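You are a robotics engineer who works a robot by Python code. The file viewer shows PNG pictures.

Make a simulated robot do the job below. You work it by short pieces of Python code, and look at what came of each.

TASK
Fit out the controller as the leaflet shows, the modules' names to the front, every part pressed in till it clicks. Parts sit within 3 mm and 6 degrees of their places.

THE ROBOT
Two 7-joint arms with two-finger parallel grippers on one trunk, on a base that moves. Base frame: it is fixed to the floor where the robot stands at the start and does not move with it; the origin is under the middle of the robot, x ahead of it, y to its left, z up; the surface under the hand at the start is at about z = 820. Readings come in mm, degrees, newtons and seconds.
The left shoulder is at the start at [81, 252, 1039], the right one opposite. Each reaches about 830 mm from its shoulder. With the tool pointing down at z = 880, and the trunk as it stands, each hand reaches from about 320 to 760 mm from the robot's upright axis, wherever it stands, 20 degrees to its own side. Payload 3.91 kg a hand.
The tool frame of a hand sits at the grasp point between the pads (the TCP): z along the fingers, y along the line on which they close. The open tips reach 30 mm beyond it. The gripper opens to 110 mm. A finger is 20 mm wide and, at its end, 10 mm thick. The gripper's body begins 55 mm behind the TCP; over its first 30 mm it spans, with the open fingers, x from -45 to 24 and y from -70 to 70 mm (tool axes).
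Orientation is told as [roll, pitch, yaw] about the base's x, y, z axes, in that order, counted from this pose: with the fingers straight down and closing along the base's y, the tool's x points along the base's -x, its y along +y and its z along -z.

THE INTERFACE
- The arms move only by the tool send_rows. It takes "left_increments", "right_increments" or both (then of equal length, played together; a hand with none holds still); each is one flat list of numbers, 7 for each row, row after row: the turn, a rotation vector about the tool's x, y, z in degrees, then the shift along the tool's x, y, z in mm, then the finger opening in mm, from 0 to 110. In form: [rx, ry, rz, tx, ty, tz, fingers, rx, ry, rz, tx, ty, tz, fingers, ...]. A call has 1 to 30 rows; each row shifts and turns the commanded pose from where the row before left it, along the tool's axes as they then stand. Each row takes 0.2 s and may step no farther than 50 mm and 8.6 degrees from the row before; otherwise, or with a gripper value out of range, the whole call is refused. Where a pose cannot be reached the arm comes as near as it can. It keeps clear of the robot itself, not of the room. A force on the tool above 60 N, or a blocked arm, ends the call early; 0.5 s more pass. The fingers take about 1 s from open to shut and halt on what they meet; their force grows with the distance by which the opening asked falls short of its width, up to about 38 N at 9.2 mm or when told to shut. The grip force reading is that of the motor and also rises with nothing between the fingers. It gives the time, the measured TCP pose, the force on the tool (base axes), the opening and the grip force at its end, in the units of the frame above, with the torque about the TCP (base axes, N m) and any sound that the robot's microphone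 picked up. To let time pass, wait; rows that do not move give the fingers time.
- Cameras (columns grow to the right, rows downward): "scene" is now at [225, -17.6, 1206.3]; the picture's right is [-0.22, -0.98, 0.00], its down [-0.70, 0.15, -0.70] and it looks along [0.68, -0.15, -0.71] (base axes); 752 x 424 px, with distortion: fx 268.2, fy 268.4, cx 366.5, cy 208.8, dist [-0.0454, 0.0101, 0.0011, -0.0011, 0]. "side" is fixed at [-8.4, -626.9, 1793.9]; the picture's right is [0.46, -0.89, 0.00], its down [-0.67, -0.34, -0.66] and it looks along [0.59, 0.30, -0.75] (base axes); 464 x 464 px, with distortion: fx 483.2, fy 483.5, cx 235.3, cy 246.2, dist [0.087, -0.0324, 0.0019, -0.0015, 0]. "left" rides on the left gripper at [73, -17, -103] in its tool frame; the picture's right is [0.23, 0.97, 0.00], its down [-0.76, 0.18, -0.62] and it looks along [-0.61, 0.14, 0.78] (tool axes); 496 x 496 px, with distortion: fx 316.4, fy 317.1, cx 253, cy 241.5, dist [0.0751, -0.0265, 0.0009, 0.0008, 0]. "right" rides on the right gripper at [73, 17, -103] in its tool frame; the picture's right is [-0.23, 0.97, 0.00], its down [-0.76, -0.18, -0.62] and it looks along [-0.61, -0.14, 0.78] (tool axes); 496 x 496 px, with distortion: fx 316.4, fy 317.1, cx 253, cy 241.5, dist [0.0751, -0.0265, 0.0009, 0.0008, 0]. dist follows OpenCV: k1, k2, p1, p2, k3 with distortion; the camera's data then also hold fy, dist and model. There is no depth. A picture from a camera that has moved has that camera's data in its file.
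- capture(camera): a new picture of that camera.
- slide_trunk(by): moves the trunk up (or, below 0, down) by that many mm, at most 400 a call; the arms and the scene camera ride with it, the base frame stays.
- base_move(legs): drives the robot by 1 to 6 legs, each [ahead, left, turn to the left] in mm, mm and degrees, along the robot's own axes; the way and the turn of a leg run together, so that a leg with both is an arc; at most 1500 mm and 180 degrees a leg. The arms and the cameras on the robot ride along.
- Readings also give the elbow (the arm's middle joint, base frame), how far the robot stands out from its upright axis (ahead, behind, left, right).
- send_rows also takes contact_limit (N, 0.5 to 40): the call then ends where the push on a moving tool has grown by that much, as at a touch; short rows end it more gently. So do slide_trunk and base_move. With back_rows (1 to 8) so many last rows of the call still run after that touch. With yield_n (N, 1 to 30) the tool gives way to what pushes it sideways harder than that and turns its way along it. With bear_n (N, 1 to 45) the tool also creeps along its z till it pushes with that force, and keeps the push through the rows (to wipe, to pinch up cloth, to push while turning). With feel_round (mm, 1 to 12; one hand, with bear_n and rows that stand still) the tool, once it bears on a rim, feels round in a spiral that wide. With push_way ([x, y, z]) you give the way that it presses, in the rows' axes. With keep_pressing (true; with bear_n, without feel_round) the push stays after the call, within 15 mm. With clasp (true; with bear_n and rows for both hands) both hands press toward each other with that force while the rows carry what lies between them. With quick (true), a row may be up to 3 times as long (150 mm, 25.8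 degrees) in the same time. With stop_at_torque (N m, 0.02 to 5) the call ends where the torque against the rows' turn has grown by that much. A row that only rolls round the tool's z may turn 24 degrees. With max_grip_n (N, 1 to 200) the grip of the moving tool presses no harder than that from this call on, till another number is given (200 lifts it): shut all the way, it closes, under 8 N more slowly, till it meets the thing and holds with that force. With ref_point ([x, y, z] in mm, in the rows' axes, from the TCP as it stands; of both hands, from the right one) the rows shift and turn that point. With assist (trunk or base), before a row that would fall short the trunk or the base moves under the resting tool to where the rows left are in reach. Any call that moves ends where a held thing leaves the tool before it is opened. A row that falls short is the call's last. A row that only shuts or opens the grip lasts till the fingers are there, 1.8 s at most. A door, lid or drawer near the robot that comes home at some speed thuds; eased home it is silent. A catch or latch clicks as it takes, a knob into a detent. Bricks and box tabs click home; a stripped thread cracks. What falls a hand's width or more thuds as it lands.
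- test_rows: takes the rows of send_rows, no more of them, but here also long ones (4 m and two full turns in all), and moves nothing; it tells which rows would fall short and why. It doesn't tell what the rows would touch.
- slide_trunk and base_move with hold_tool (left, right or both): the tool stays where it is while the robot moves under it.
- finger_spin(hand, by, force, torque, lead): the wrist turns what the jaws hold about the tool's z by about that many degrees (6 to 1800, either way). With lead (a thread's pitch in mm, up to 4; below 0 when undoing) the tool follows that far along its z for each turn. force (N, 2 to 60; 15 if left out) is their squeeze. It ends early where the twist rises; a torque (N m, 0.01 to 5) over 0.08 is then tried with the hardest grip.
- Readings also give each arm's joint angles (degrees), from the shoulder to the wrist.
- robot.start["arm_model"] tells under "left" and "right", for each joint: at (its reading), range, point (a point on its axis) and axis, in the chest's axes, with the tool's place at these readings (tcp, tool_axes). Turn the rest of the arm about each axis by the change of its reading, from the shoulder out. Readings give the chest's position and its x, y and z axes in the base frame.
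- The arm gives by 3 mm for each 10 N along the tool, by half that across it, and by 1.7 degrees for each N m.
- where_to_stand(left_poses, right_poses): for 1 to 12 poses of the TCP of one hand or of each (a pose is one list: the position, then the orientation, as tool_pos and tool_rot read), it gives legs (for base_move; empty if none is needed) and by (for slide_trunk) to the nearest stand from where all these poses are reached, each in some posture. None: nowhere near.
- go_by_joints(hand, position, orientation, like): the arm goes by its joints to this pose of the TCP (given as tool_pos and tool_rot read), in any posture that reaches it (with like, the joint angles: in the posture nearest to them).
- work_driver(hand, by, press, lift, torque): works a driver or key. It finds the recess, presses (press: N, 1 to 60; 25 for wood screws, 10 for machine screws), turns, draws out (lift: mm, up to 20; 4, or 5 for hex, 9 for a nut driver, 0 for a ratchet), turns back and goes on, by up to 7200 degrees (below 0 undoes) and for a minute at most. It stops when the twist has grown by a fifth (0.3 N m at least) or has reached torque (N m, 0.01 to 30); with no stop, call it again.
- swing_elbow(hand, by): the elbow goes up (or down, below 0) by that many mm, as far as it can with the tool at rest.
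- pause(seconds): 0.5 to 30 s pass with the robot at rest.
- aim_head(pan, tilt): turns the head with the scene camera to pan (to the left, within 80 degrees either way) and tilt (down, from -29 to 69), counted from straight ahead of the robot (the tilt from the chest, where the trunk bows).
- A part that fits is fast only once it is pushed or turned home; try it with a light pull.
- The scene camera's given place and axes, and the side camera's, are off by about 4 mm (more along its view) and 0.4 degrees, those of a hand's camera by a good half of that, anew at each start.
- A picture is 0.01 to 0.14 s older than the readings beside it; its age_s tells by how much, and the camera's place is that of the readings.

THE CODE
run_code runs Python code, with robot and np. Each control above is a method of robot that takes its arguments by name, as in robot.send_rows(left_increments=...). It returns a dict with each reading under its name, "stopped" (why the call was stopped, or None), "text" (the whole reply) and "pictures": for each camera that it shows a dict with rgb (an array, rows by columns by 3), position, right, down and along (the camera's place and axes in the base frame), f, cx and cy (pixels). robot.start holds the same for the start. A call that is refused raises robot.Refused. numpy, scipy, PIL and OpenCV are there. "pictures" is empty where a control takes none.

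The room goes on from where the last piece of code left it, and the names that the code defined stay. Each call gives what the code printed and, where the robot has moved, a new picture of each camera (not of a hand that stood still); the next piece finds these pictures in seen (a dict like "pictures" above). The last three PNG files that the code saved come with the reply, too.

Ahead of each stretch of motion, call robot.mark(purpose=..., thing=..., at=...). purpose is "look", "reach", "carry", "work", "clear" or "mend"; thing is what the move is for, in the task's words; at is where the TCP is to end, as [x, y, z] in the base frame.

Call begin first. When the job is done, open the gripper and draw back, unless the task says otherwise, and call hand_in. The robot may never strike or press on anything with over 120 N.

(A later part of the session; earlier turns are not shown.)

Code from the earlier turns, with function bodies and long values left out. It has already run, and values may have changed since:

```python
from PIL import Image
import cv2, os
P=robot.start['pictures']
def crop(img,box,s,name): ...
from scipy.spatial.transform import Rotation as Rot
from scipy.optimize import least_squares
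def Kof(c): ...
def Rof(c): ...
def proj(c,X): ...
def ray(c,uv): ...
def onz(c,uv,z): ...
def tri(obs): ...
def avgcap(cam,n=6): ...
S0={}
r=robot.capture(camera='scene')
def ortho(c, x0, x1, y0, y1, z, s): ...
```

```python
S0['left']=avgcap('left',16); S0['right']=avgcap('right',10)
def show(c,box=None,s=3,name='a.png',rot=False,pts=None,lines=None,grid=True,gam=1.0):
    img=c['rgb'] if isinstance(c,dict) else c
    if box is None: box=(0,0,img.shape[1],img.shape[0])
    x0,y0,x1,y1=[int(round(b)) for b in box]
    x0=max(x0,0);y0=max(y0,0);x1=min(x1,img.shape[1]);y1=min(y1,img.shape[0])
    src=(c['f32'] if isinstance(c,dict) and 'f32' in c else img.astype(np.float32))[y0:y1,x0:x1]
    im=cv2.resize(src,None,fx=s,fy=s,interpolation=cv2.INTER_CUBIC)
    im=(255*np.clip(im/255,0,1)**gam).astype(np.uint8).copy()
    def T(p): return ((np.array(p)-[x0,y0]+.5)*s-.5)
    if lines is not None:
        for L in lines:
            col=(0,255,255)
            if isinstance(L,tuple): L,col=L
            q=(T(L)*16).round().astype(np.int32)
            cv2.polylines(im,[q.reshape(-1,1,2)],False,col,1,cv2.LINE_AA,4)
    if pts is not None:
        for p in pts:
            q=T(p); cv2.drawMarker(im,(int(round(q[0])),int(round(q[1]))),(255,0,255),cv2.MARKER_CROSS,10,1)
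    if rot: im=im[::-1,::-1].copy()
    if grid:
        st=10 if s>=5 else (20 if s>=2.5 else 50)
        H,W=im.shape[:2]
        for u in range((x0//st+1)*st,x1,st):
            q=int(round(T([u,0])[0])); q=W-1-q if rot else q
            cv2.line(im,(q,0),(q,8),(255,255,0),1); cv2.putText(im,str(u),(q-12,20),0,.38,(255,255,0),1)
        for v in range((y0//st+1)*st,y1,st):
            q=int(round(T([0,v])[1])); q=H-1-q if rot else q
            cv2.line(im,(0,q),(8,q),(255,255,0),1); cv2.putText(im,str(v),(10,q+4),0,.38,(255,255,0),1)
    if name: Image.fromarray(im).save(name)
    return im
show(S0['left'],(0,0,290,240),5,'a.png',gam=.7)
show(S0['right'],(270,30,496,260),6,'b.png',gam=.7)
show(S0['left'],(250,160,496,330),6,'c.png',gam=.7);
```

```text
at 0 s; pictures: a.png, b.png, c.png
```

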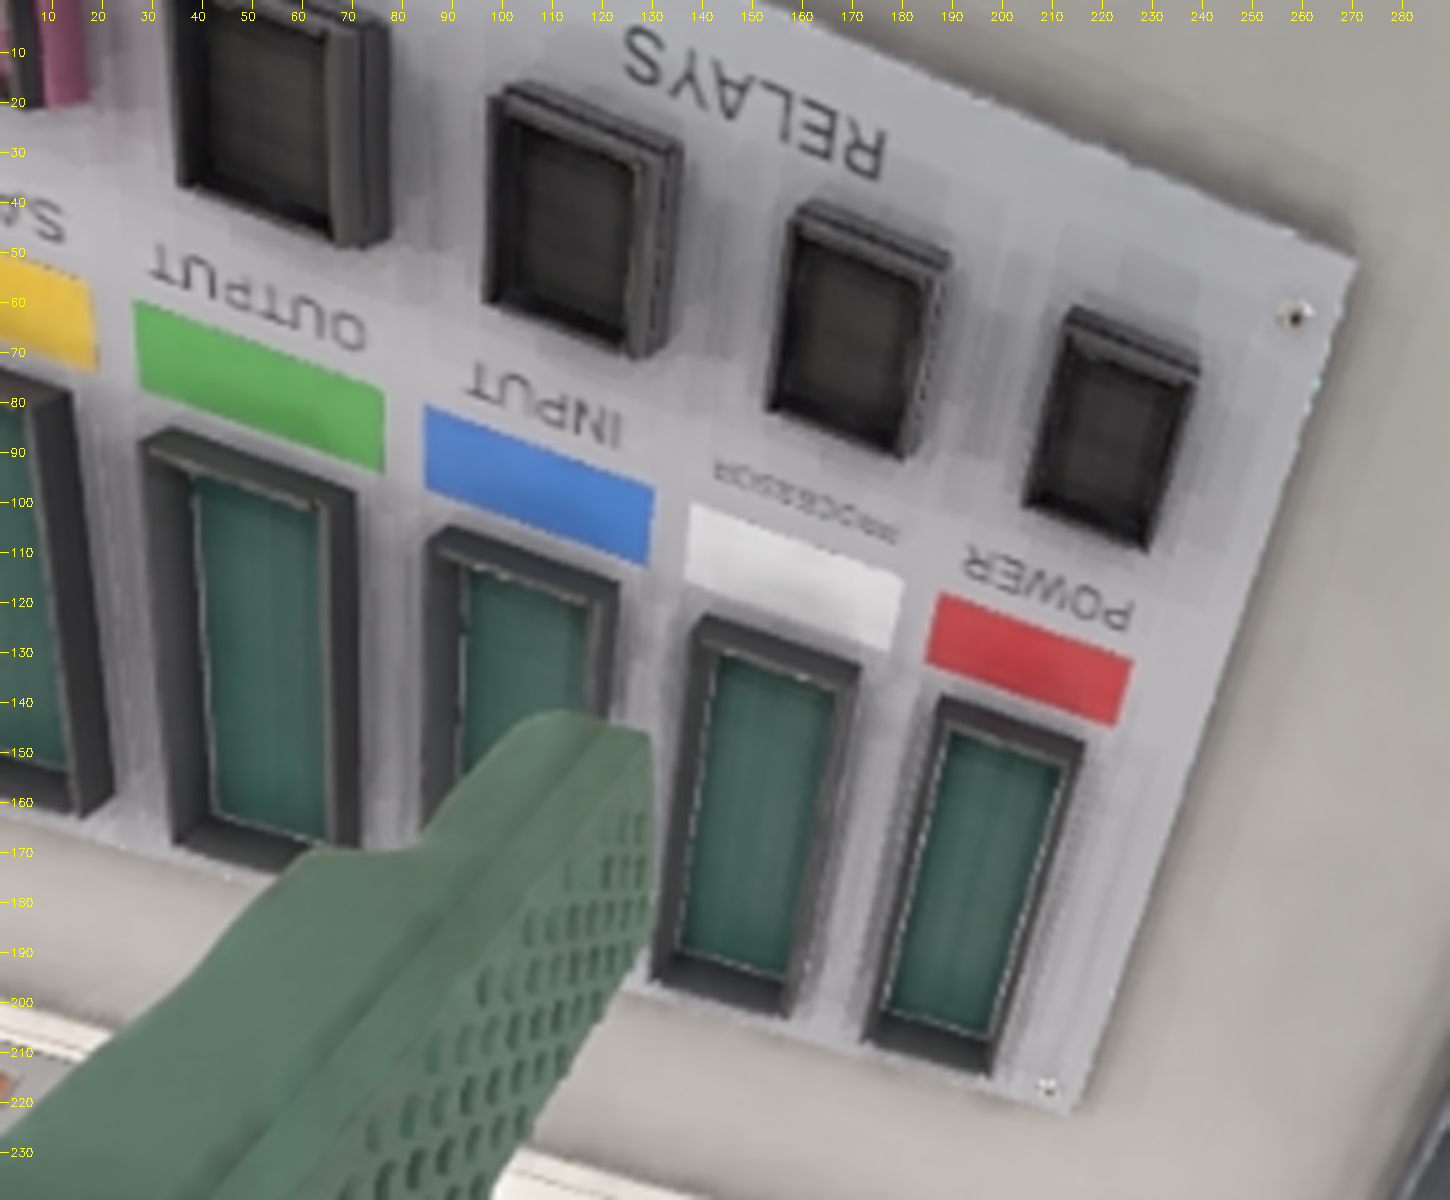

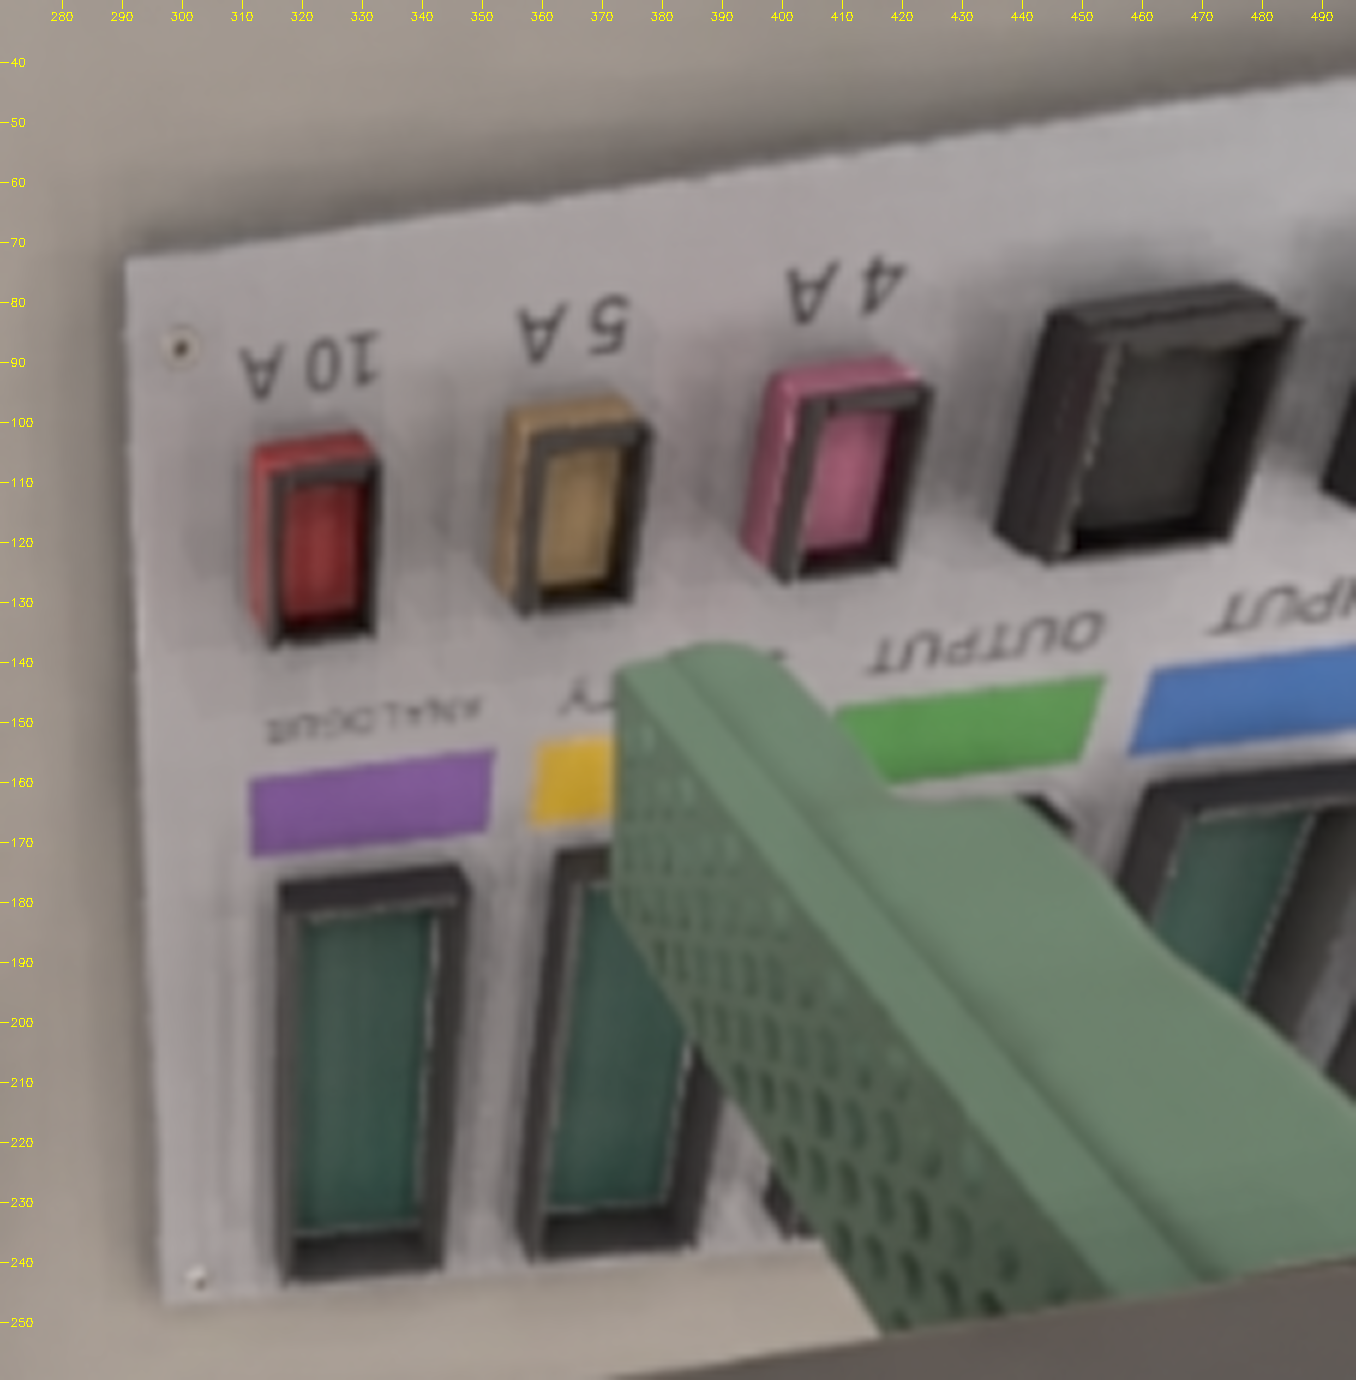

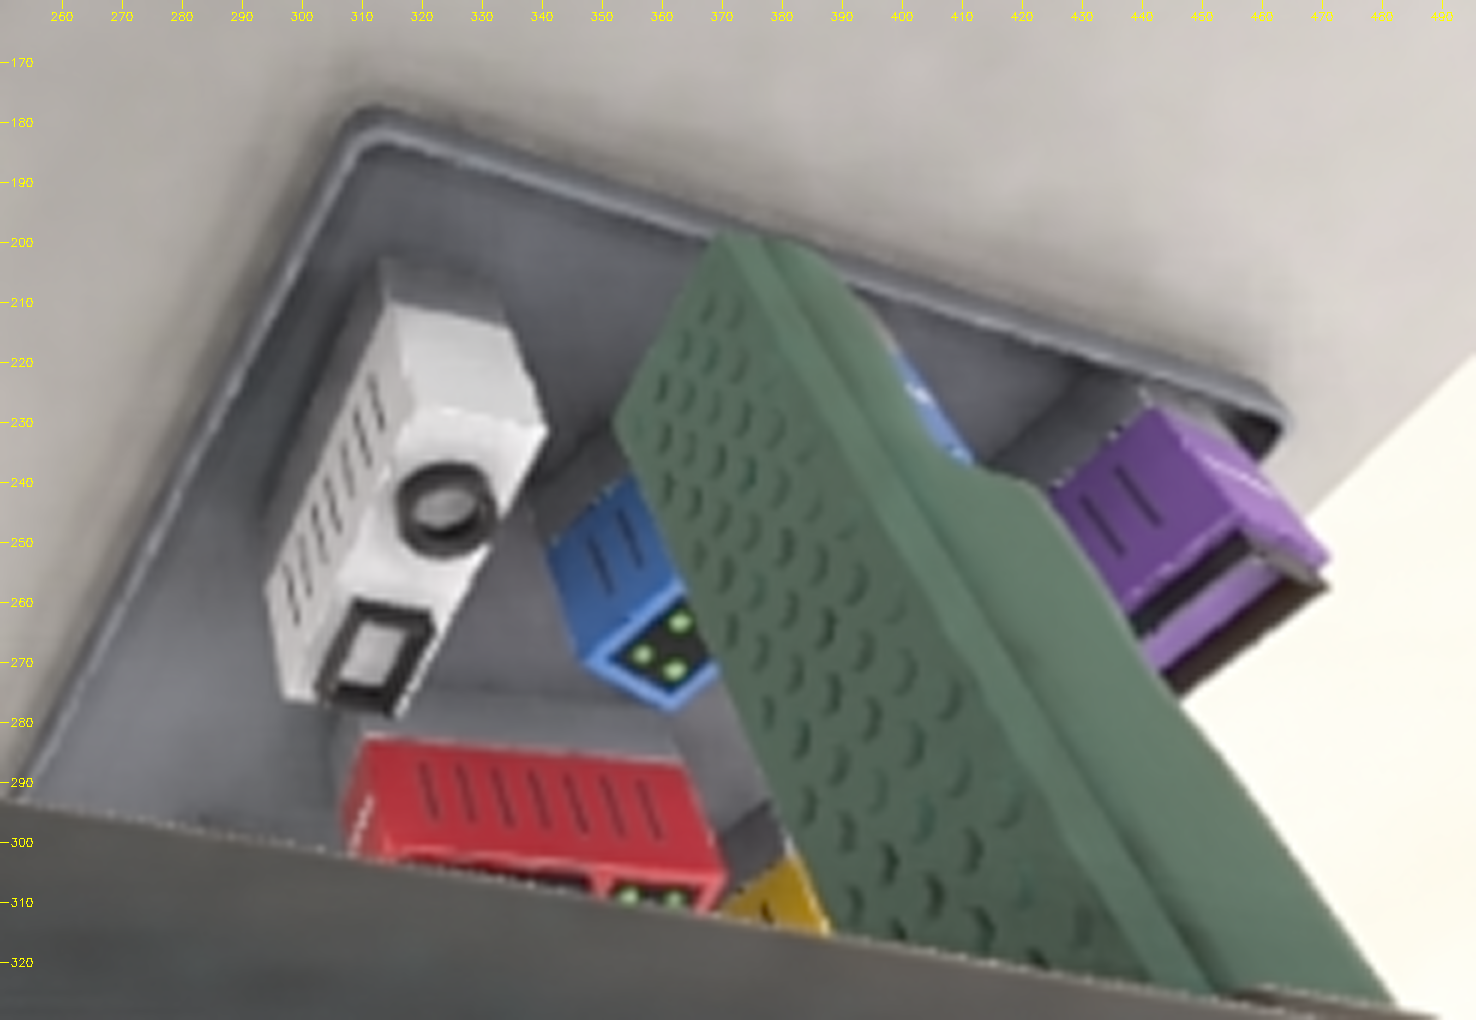

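```python
def px(o,s,p): return np.array(o)+(np.array(p,float)+.5)/s-.5
# board frame: a = to the rear (about +x), b = to the left (about +y)
OBS=[]
def add(cam,o,s,d):
    for k,p in d.items(): OBS.append((cam,k,px(o,s,p)))
add('left',(0,0),5,{'sFL':(1296,318),'sBL':(1048,1087),'L0FR':(940,592),'L0FL':(1133,660),'L0BL':(1114,728),'L0BR':(925,660),
 'L1FR':(692,503),'L1FL':(905,579),'L1BL':(891,651),'L1BR':(686,579),'L2FR':(425,403),'L2FL':(655,486),'L2BL':(648,567),'L2BR':(424,487),
 'L3FR':(134,298),'L3FL':(384,391),'L3BL':(384,475),'L3BR':(140,388)})
add('right',(270,30),6,{'sFR':(181,348),'sBR':(199,1277),'L5FR':(249,780),'L5FL':(496,749),'L5BL':(487,831),'L5BR':(251,857),'L4FR':(537,740),'L4BR':(529,828),
 'L3FR':(835,708),'L3FL':(1106,675),'L3BL':(1081,760),'L2FR':(1153,670),'L2BR':(1128,757)})
d={'sBL':(93,152),'sBR':(1091,78),'sFL':(91,730),'sFR':(1425,588)}
for i,q in enumerate([[(135,412),(299,396),(303,446),(138,461)],[(329,394),(494,381),(500,428),(335,445)],[(517,378),(680,365),(691,412),(526,427)],[(703,362),(862,348),(877,394),(716,409)],[(885,346),(1043,332),(1060,377),(901,393)],[(1062,330),(1212,317),(1233,362),(1081,375)]]):
    for n,p in zip(['BL','BR','FR','FL'],q): d['L%d%s'%(i,n)]=p
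add('scene',(310,175),6,d)
def bpt(k,g):
    sa,sb,pitch,la,lh,lw,lb=g
    if k[0]=='s': return np.array([sa if k[1]=='B' else -sa, sb if k[2]=='L' else -sb,1.0])
    i=int(k[1]); return np.array([la+(lh if k[2]=='B' else -lh), lb+(2.5-i)*pitch+(lw if k[3]=='L' else -lw),0])
def Rz(d): return Rot.from_euler('z',d,degrees=True).as_matrix()
def adj(c,e):
    c=dict(c); R=Rof(c); dR=Rot.from_rotvec(np.radians(e[3:])).as_matrix()
    R2=dR@R; c['right'],c['down'],c['along']=R2; c['position']=np.array(c['position'])+R.T@e[:3]; return c
cams=['left','right','scene']; sig={'left':(1.3,.15),'right':(1.3,.15),'scene':(2.5,.25)}
def res(p):
    r=[]
    cs={k:adj(S0[k],p[11+6*i:17+6*i]) for i,k in enumerate(cams)}
    for cam,k,uv in OBS:
        r+=list((proj(cs[cam],p[:3]+Rz(p[3])@bpt(k,p[4:11]))[0]-uv)/.35)
    for i,k in enumerate(cams):
        e=p[11+6*i:17+6*i]; r+=list(e[:3]/sig[k][0])+list(e[3:]/sig[k][1])
    return np.array(r)
p0=np.r_[510,-190,826,-6,105,180,57,-10,9,24,0,np.zeros(18)]
sol=least_squares(res,p0); np.set_printoptions(precision=2,suppress=True,linewidth=150)
print(sol.x[:11]); print(sol.x[11:].reshape(3,6)); print(np.sqrt(np.mean(sol.fun**2)))
print(np.sqrt(np.diag(np.linalg.inv(sol.jac.T@sol.jac)))[:11])
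BA0=sol.x.copy()
print(onz(S0['scene'],[(250,418),(530,378),(236,395),(545,358)],0))
print(onz(S0['scene'],[(10,384),(752,303),(556,106),(376,346)],820))
```

```text
[ 504.84 -185.32  826.69   -6.34  103.99  176.62   56.21  -14.54    8.77   24.08    0.07]
[[ 0.79  0.06 -0.14 -0.   -0.07 -0.11]
 [-0.27  0.59 -1.25  0.09  0.03  0.05]
 [ 1.57  2.01  5.74  0.02  0.18 -0.05]]
0.7835368006166812
[1.65 1.07 2.5  0.11 0.68 1.03 0.32 0.27 0.09 0.15 0.2 ]
[[ 435.27  368.15    0.  ]
 [ 323.76 -705.24    0.  ]
 [ 519.84  425.48    0.  ]
 [ 373.13 -812.12    0.  ]]
[[ 390.3   407.82  820.  ]
 [ 264.41 -645.87  820.  ]
 [ 934.36 -834.46  820.  ]
 [ 338.73  -56.05  820.  ]]
at 0 s; pictures: none, as the robot has not moved
```

```python
C0={k:adj(S0[k],BA0[11+6*i:17+6*i]) for i,k in enumerate(cams)}
C0['side']=S0['side']
BO=BA0[:3].copy(); BY=BA0[3]
def B2W(p): return BO+np.array(p,float)@Rz(BY).T
def W2B(p): return (np.array(p,float)-BO)@Rz(BY)
def orthoF(c,O,yaw,a0,a1,b0,b1,h,s,gam=.7,grid=10,lines=None):
    xs=a1-(np.arange(int((a1-a0)*s))+.5)/s; ys=b1-(np.arange(int((b1-b0)*s))+.5)/s
    X,Y=np.meshgrid(xs,ys,indexing='ij')
    W=np.array(O)+np.c_[X.ravel(),Y.ravel(),np.full(X.size,h)]@Rz(yaw).T
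    uv=proj(c,W).astype(np.float32).reshape(len(xs),len(ys),2)
    src=c['f32'] if 'f32' in c else c['rgb'].astype(np.float32)
    im=cv2.remap(src,uv[...,0],uv[...,1],cv2.INTER_CUBIC)
    im=(255*np.clip(im/255,0,1)**gam).astype(np.uint8).copy()
    if lines is not None:
        for L in lines:
            L=np.array(L,float); q=np.c_[(b1-L[:,1])*s-.5,(a1-L[:,0])*s-.5]
            cv2.polylines(im,[(q*16).round().astype(np.int32).reshape(-1,1,2)],False,(0,255,255),1,cv2.LINE_AA,4)
    if grid:
        for a in np.arange(np.ceil(a0/grid)*grid,a1,grid):
            q=int((a1-a)*s); cv2.line(im,(0,q),(8,q),(255,255,0),1); cv2.putText(im,'%d'%a,(10,q+4),0,.35,(255,255,0),1)
        for b in np.arange(np.ceil(b0/grid)*grid,b1,grid):
            q=int((b1-b)*s); cv2.line(im,(q,0),(q,8),(255,255,0),1); cv2.putText(im,'%d'%b,(q-10,20),0,.35,(255,255,0),1)
    return im
def save(im,n): Image.fromarray(im).save(n)
save(orthoF(C0['left'],BO,BY,-120,120,-60,195,0,5),'a.png')
save(orthoF(C0['right'],BO,BY,-120,120,-195,60,0,5),'b.png')
save(orthoF(C0['scene'],BO,BY,-120,130,-205,195,0,4),'c.png')
```

```text
at 0 s; pictures: a.png, b.png, c.png
```

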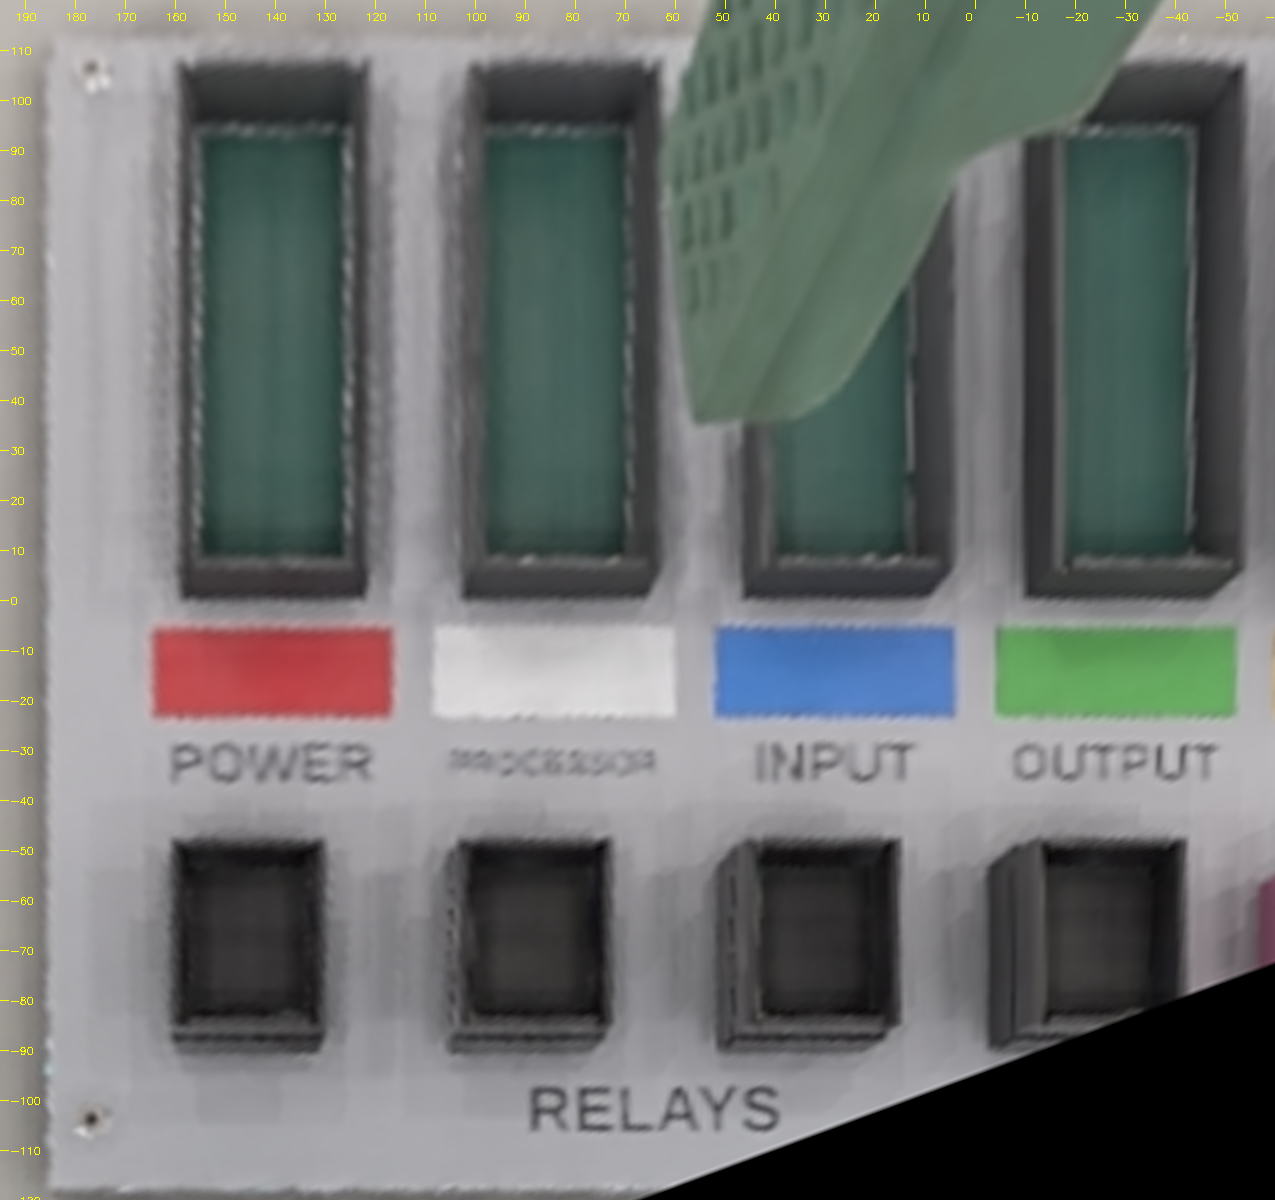

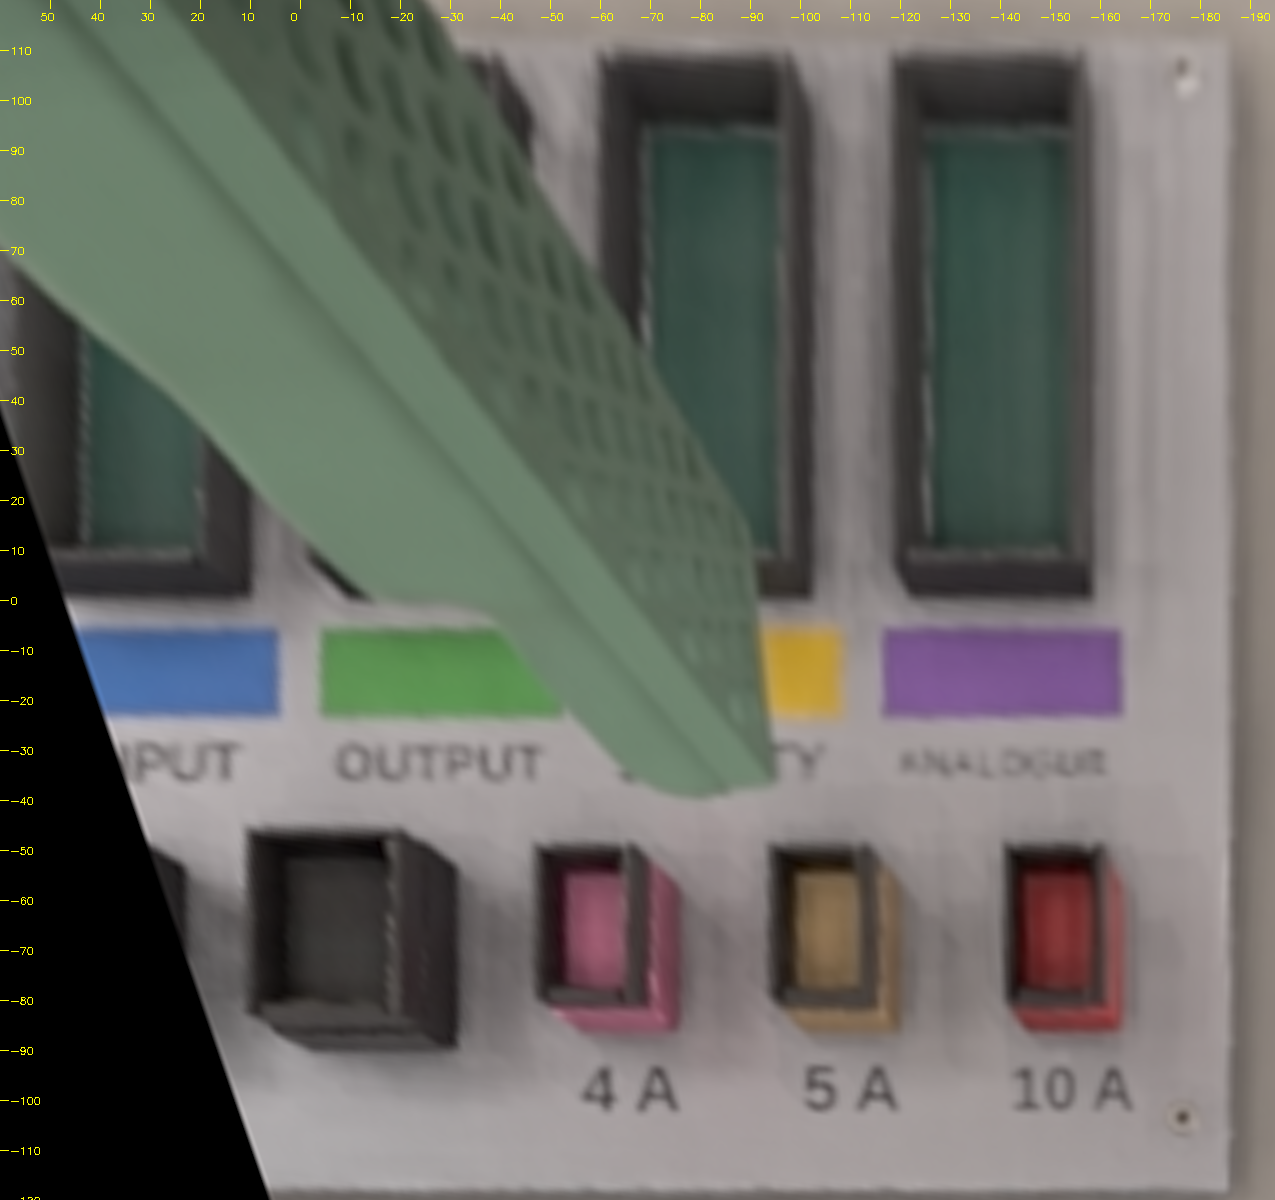

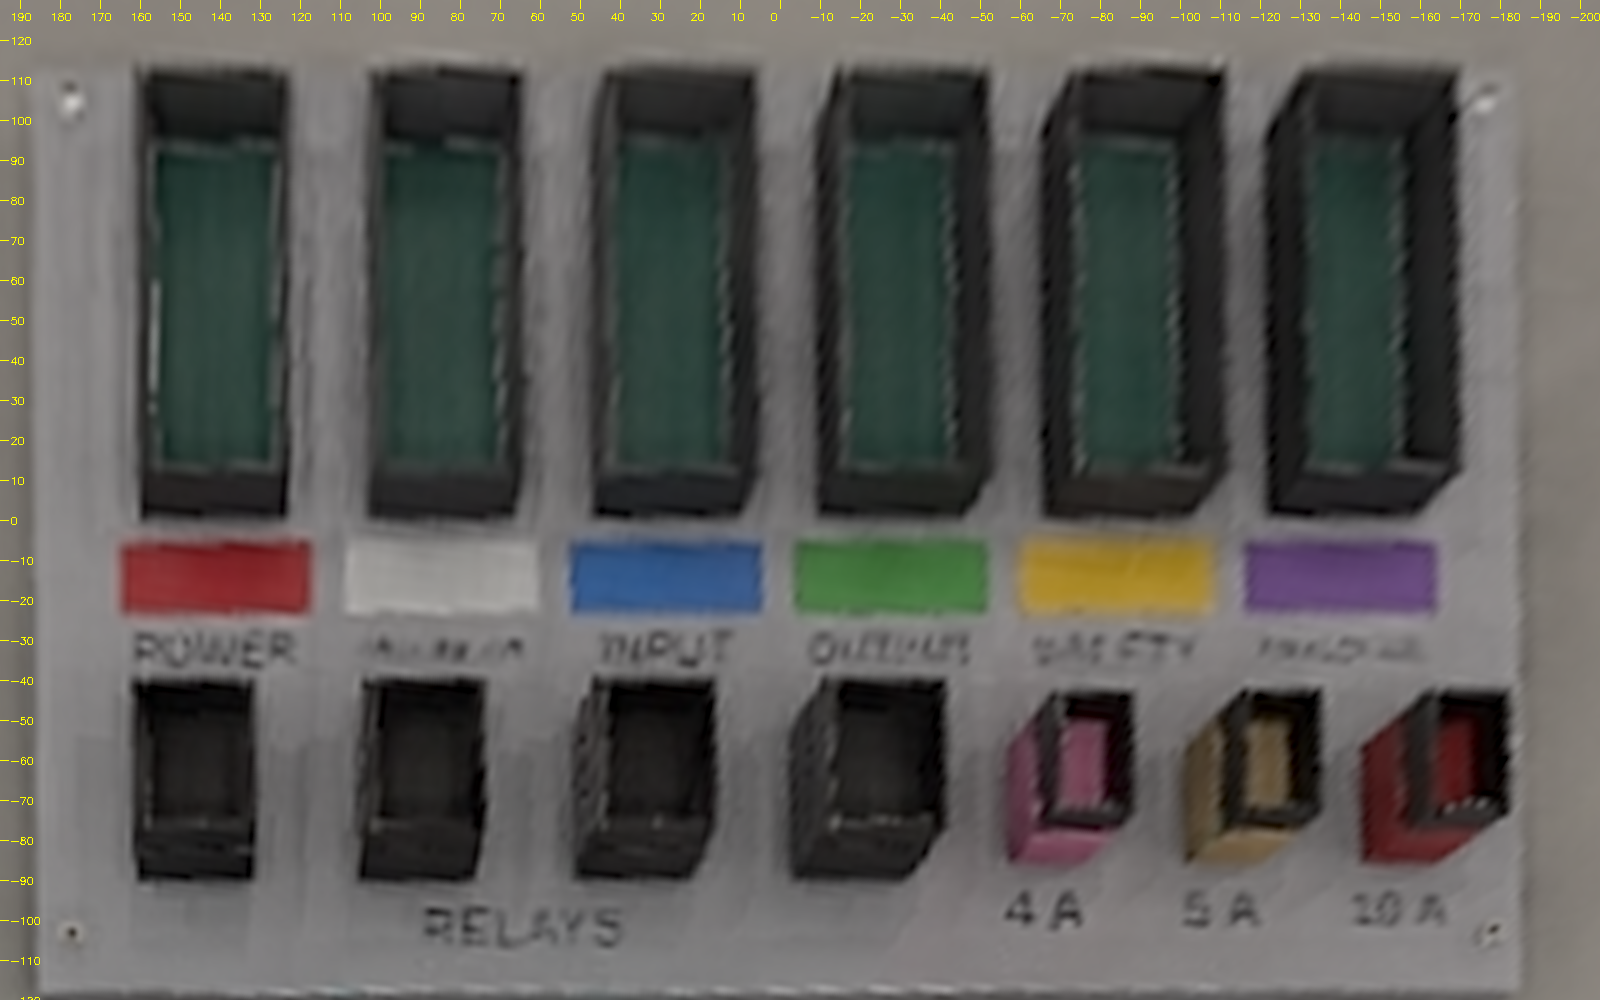

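```python
show(C0['scene'],(95,130,290,270),8,'a.png',gam=.7)
show(C0['side'],(30,150,150,262),11,'b.png',gam=.7);
```

```text
at 0 s; pictures: a.png, b.png
```

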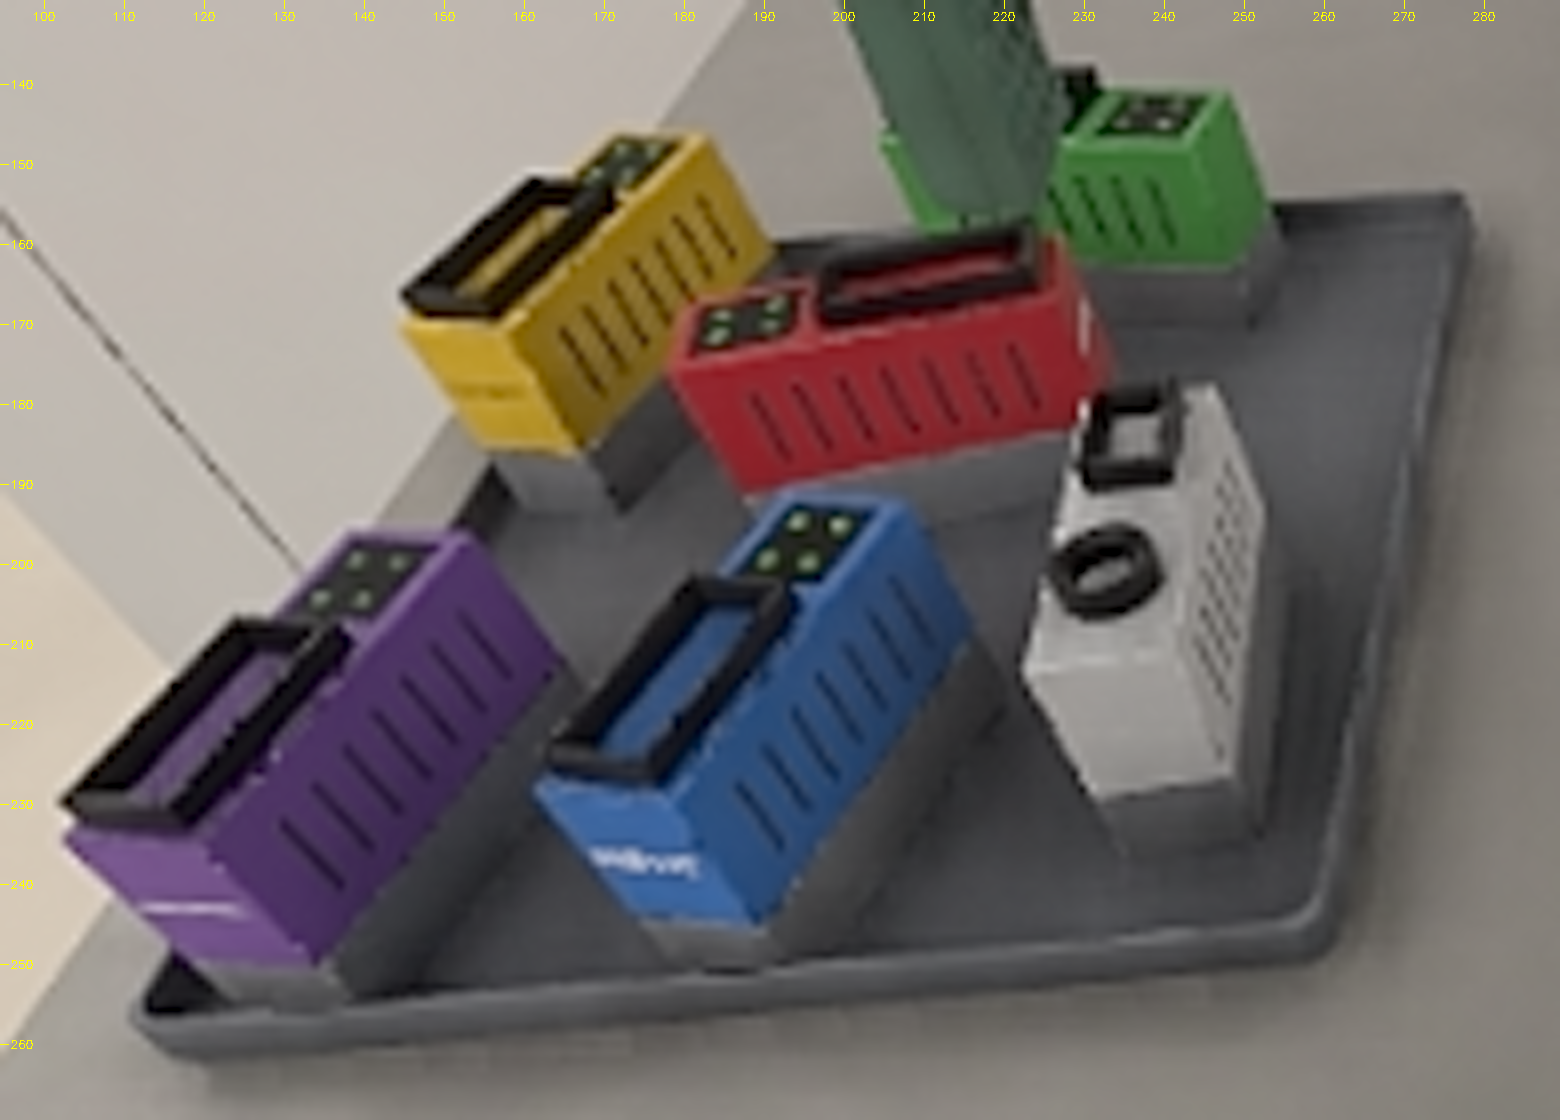

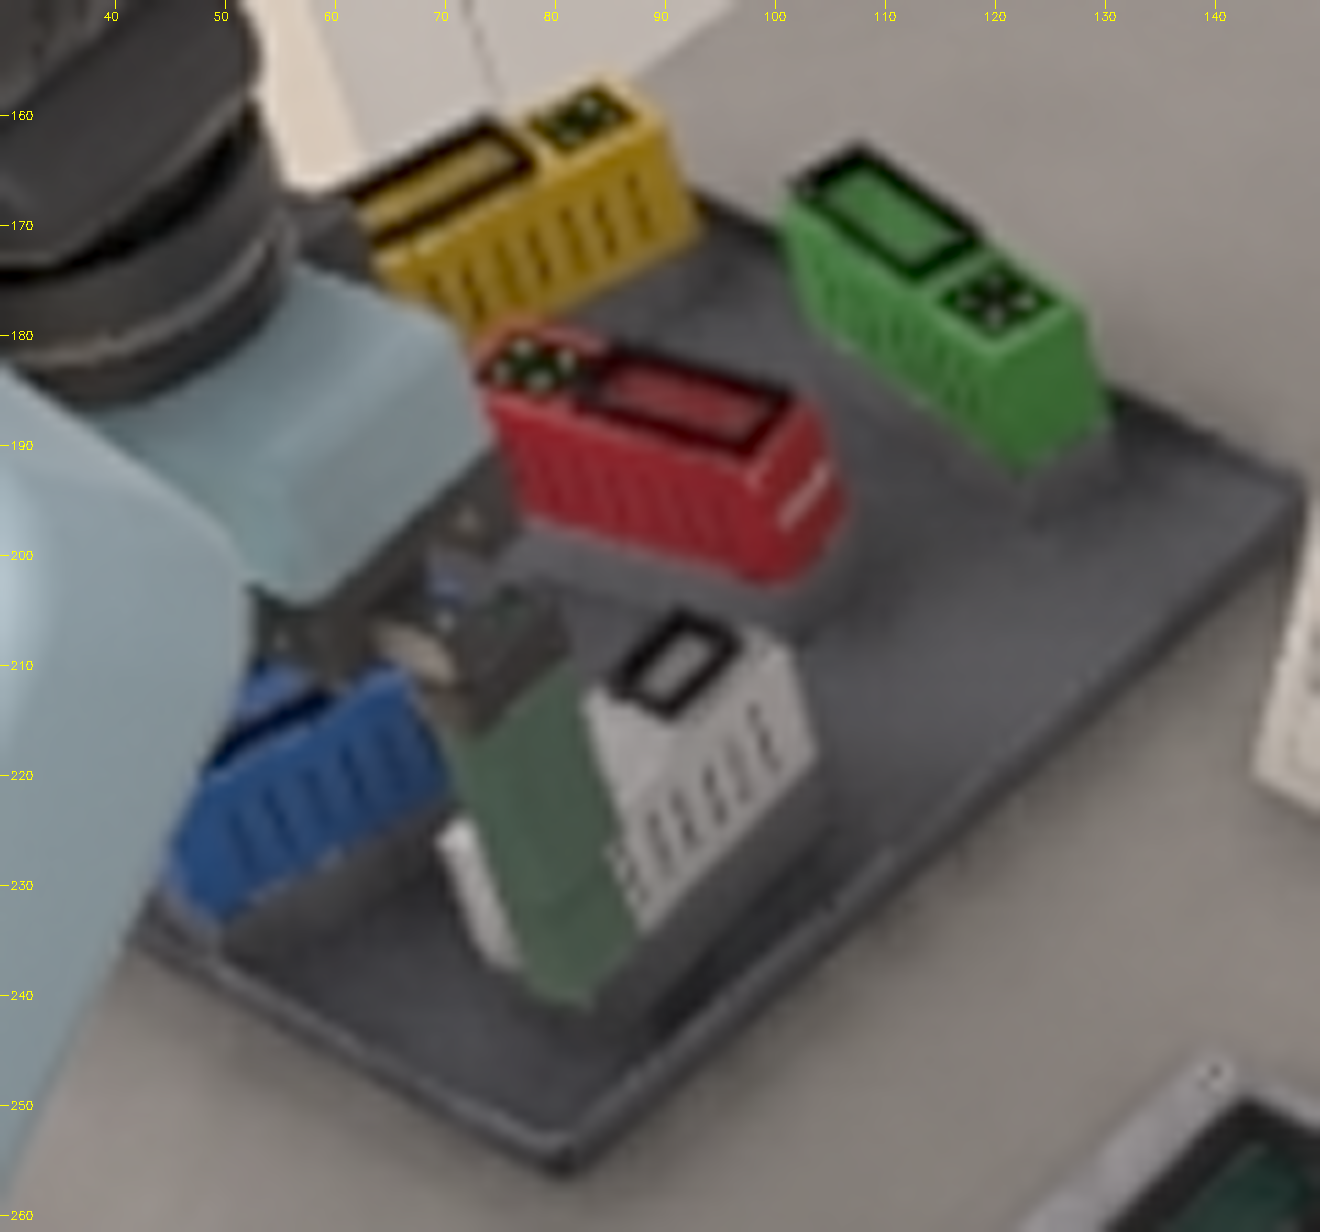

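```python
MO=[]
def addm(cam,o,s,m,d):
    for k,p in d.items(): MO.append((cam,m,k,px(o,s,p)))
o,s=(95,130),8
addm('scene',o,s,'purple',dict(tFL=(63,838),tFR=(203,838),tBR=(470,530),tBL=(343,532),mFR=(318,966),mBR=(567,660)))
addm('scene',o,s,'blue',dict(tFL=(533,790),tFR=(672,790),tBR=(905,497),tBL=(778,491),mFR=(762,927),mFL=(636,922),mBR=(975,625),bBR=(1008,705)))
addm('scene',o,s,'yellow',dict(tFL=(400,320),tFR=(510,322),tBR=(706,133),tBL=(608,133),mFL=(478,450),mFR=(582,456),mBR=(778,250),bFR=(618,515)))
addm('scene',o,s,'red',dict(tBL=(667,368),tBR=(682,298),tFL=(1062,297),tFR=(1056,232),mBL=(742,495)))
addm('scene',o,s,'green',dict(tBR=(1196,143),tBL=(1228,90),tFR=(880,138),mBR=(1240,268),mBL=(1274,208),bBR=(1252,328)))
addm('scene',o,s,'white',dict(tBR=(1022,668),tBL=(1178,655),tFL=(1215,385),mBR=(1092,796),mBL=(1232,776),bBR=(1125,850),bBL=(1258,835),mFL=(1266,512)))
o,s=(250,160),6
addm('left',o,s,'white',dict(tBL=(413,408),tBR=(548,428),tFL=(287,700),mBL=(392,302),mBR=(508,325),bBL=(380,257),mFL=(263,590)))
addm('left',o,s,'red',dict(mFL=(363,736),mBL=(688,762),tBL=(727,875),tFL=(378,855)))
addm('left',o,s,'blue',dict(tBR=(580,660),tBL=(670,713),mBR=(543,545)))
addm('left',o,s,'purple',dict(mFR=(1157,406),tFR=(1232,515),tFL=(1330,556)))
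addm('left',o,s,'yellow',dict(mFR=(793,855)))
o,s=(30,150),11
addm('side',o,s,'green',dict(tBR=(995,360),tBL=(1083,302),tFR=(778,218),mBR=(1022,478),mBL=(1110,418),mFR=(805,325)))
addm('side',o,s,'red',dict(tFL=(748,468),tFR=(822,400),mFL=(778,590),mFR=(850,520),mBL=(522,515)))
addm('side',o,s,'yellow',dict(tBL=(608,72),tBR=(665,118),mBR=(700,232)))
addm('side',o,s,'white',dict(tFL=(785,645),mFL=(817,752)))
addm('side',o,s,'blue',dict(tBR=(405,668),mFR=(218,928)))
OBS.append(('side','sBL',px(o,s,(1214,1072))))
MN=['red','white','blue','green','yellow','purple']
cams=['left','right','scene','side']; sig['side']=(2.5,.25)
def mpt(k,g):
    L,W,H,hm,z0=g
    return np.array([L/2*(1 if k[1]=='B' else -1),W/2*(1 if k[2]=='L' else -1),z0+{'t':H,'m':hm,'b':0}[k[0]]])
def res2(p):
    r=list(res(p[:35])); cs={k:adj(S0[k],p[11+6*i:17+6*i]) for i,k in enumerate(cams)}
    for cam,m,k,uv in MO:
        q=p[40+3*MN.index(m):43+3*MN.index(m)]
        r+=list((proj(cs[cam],np.r_[q[:2],0]+Rz(q[2])@mpt(k,p[35:40]))[0]-uv)/.6)
    return np.array(r)
p0=np.r_[BA0,np.zeros(6),90,30,64,18,823, 700,215,100, 605,140,185, 600,215,-15, 790,190,-110, 760,300,-20, 610,305,-10]
sol=least_squares(res2,p0,loss='soft_l1'); p=sol.x
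print(p[:11]); print(p[11:35].reshape(4,6)); print(p[35:40]); print(p[40:].reshape(6,3)); print(np.sqrt(np.mean(sol.fun**2)))
print(np.sqrt(np.diag(np.linalg.inv(sol.jac.T@sol.jac)))[[0,1,2,3,35,36,37,38,39,40,41,42]])
BA1=p.copy(); C0={k:adj(S0[k],p[11+6*i:17+6*i]) for i,k in enumerate(cams)}
MOD={m:p[40+3*i:43+3*i].copy() for i,m in enumerate(MN)}; MG=p[35:40].copy()
def boxl(c,xy,yaw,L,W,z0,z1):
    q=np.array([[-L/2,-W/2],[L/2,-W/2],[L/2,W/2],[-L/2,W/2],[-L/2,-W/2]])@Rz(yaw)[:2,:2].T+np.array(xy)[:2]
    a=proj(c,np.c_[q,np.full(5,z0)]); b=proj(c,np.c_[q,np.full(5,z1)])
    return [a,b]+[np.array([a[i],b[i]]) for i in range(4)]
def modl(c): return sum([boxl(c,q,q[2],MG[0],MG[1],MG[4]+MG[3],MG[4]+MG[2]) for q in MOD.values()],[])
show(C0['scene'],(95,130,290,270),7,'a.png',gam=.7,lines=modl(C0['scene']))
show(C0['left'],(250,160,496,330),5,'b.png',gam=.7,lines=modl(C0['left']))
show(C0['side'],(255,250,445,430),7,'c.png',gam=.7);
```

```text
[ 503.7  -185.47  830.2    -6.3   103.06  175.07   55.71  -14.37    8.7    23.82    0.14]
[[ 0.04 -0.2   0.15 -0.03  0.01 -0.01]
 [ 0.85  0.82 -1.06  0.13 -0.06  0.04]
 [ 1.2   2.65  7.6  -0.2  -0.03 -0.01]
 [ 1.18  1.03 -0.7   0.21 -0.14 -0.23]]
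[ 88.5   29.13  60.04  20.18 826.34]
[[ 713.92  203.24   97.07]
 [ 614.82  129.84  179.61]
 [ 594.5   207.14  -18.96]
 [ 792.05  169.58 -104.94]
 [ 768.26  291.63  -18.23]
 [ 604.08  299.2   -14.49]]
1.2611013885153055
[1.69 1.19 2.52 0.11 0.78 0.46 1.02 0.93 3.23 3.39 2.85 0.74]
at 0 s; pictures: a.png, b.png, c.png
```

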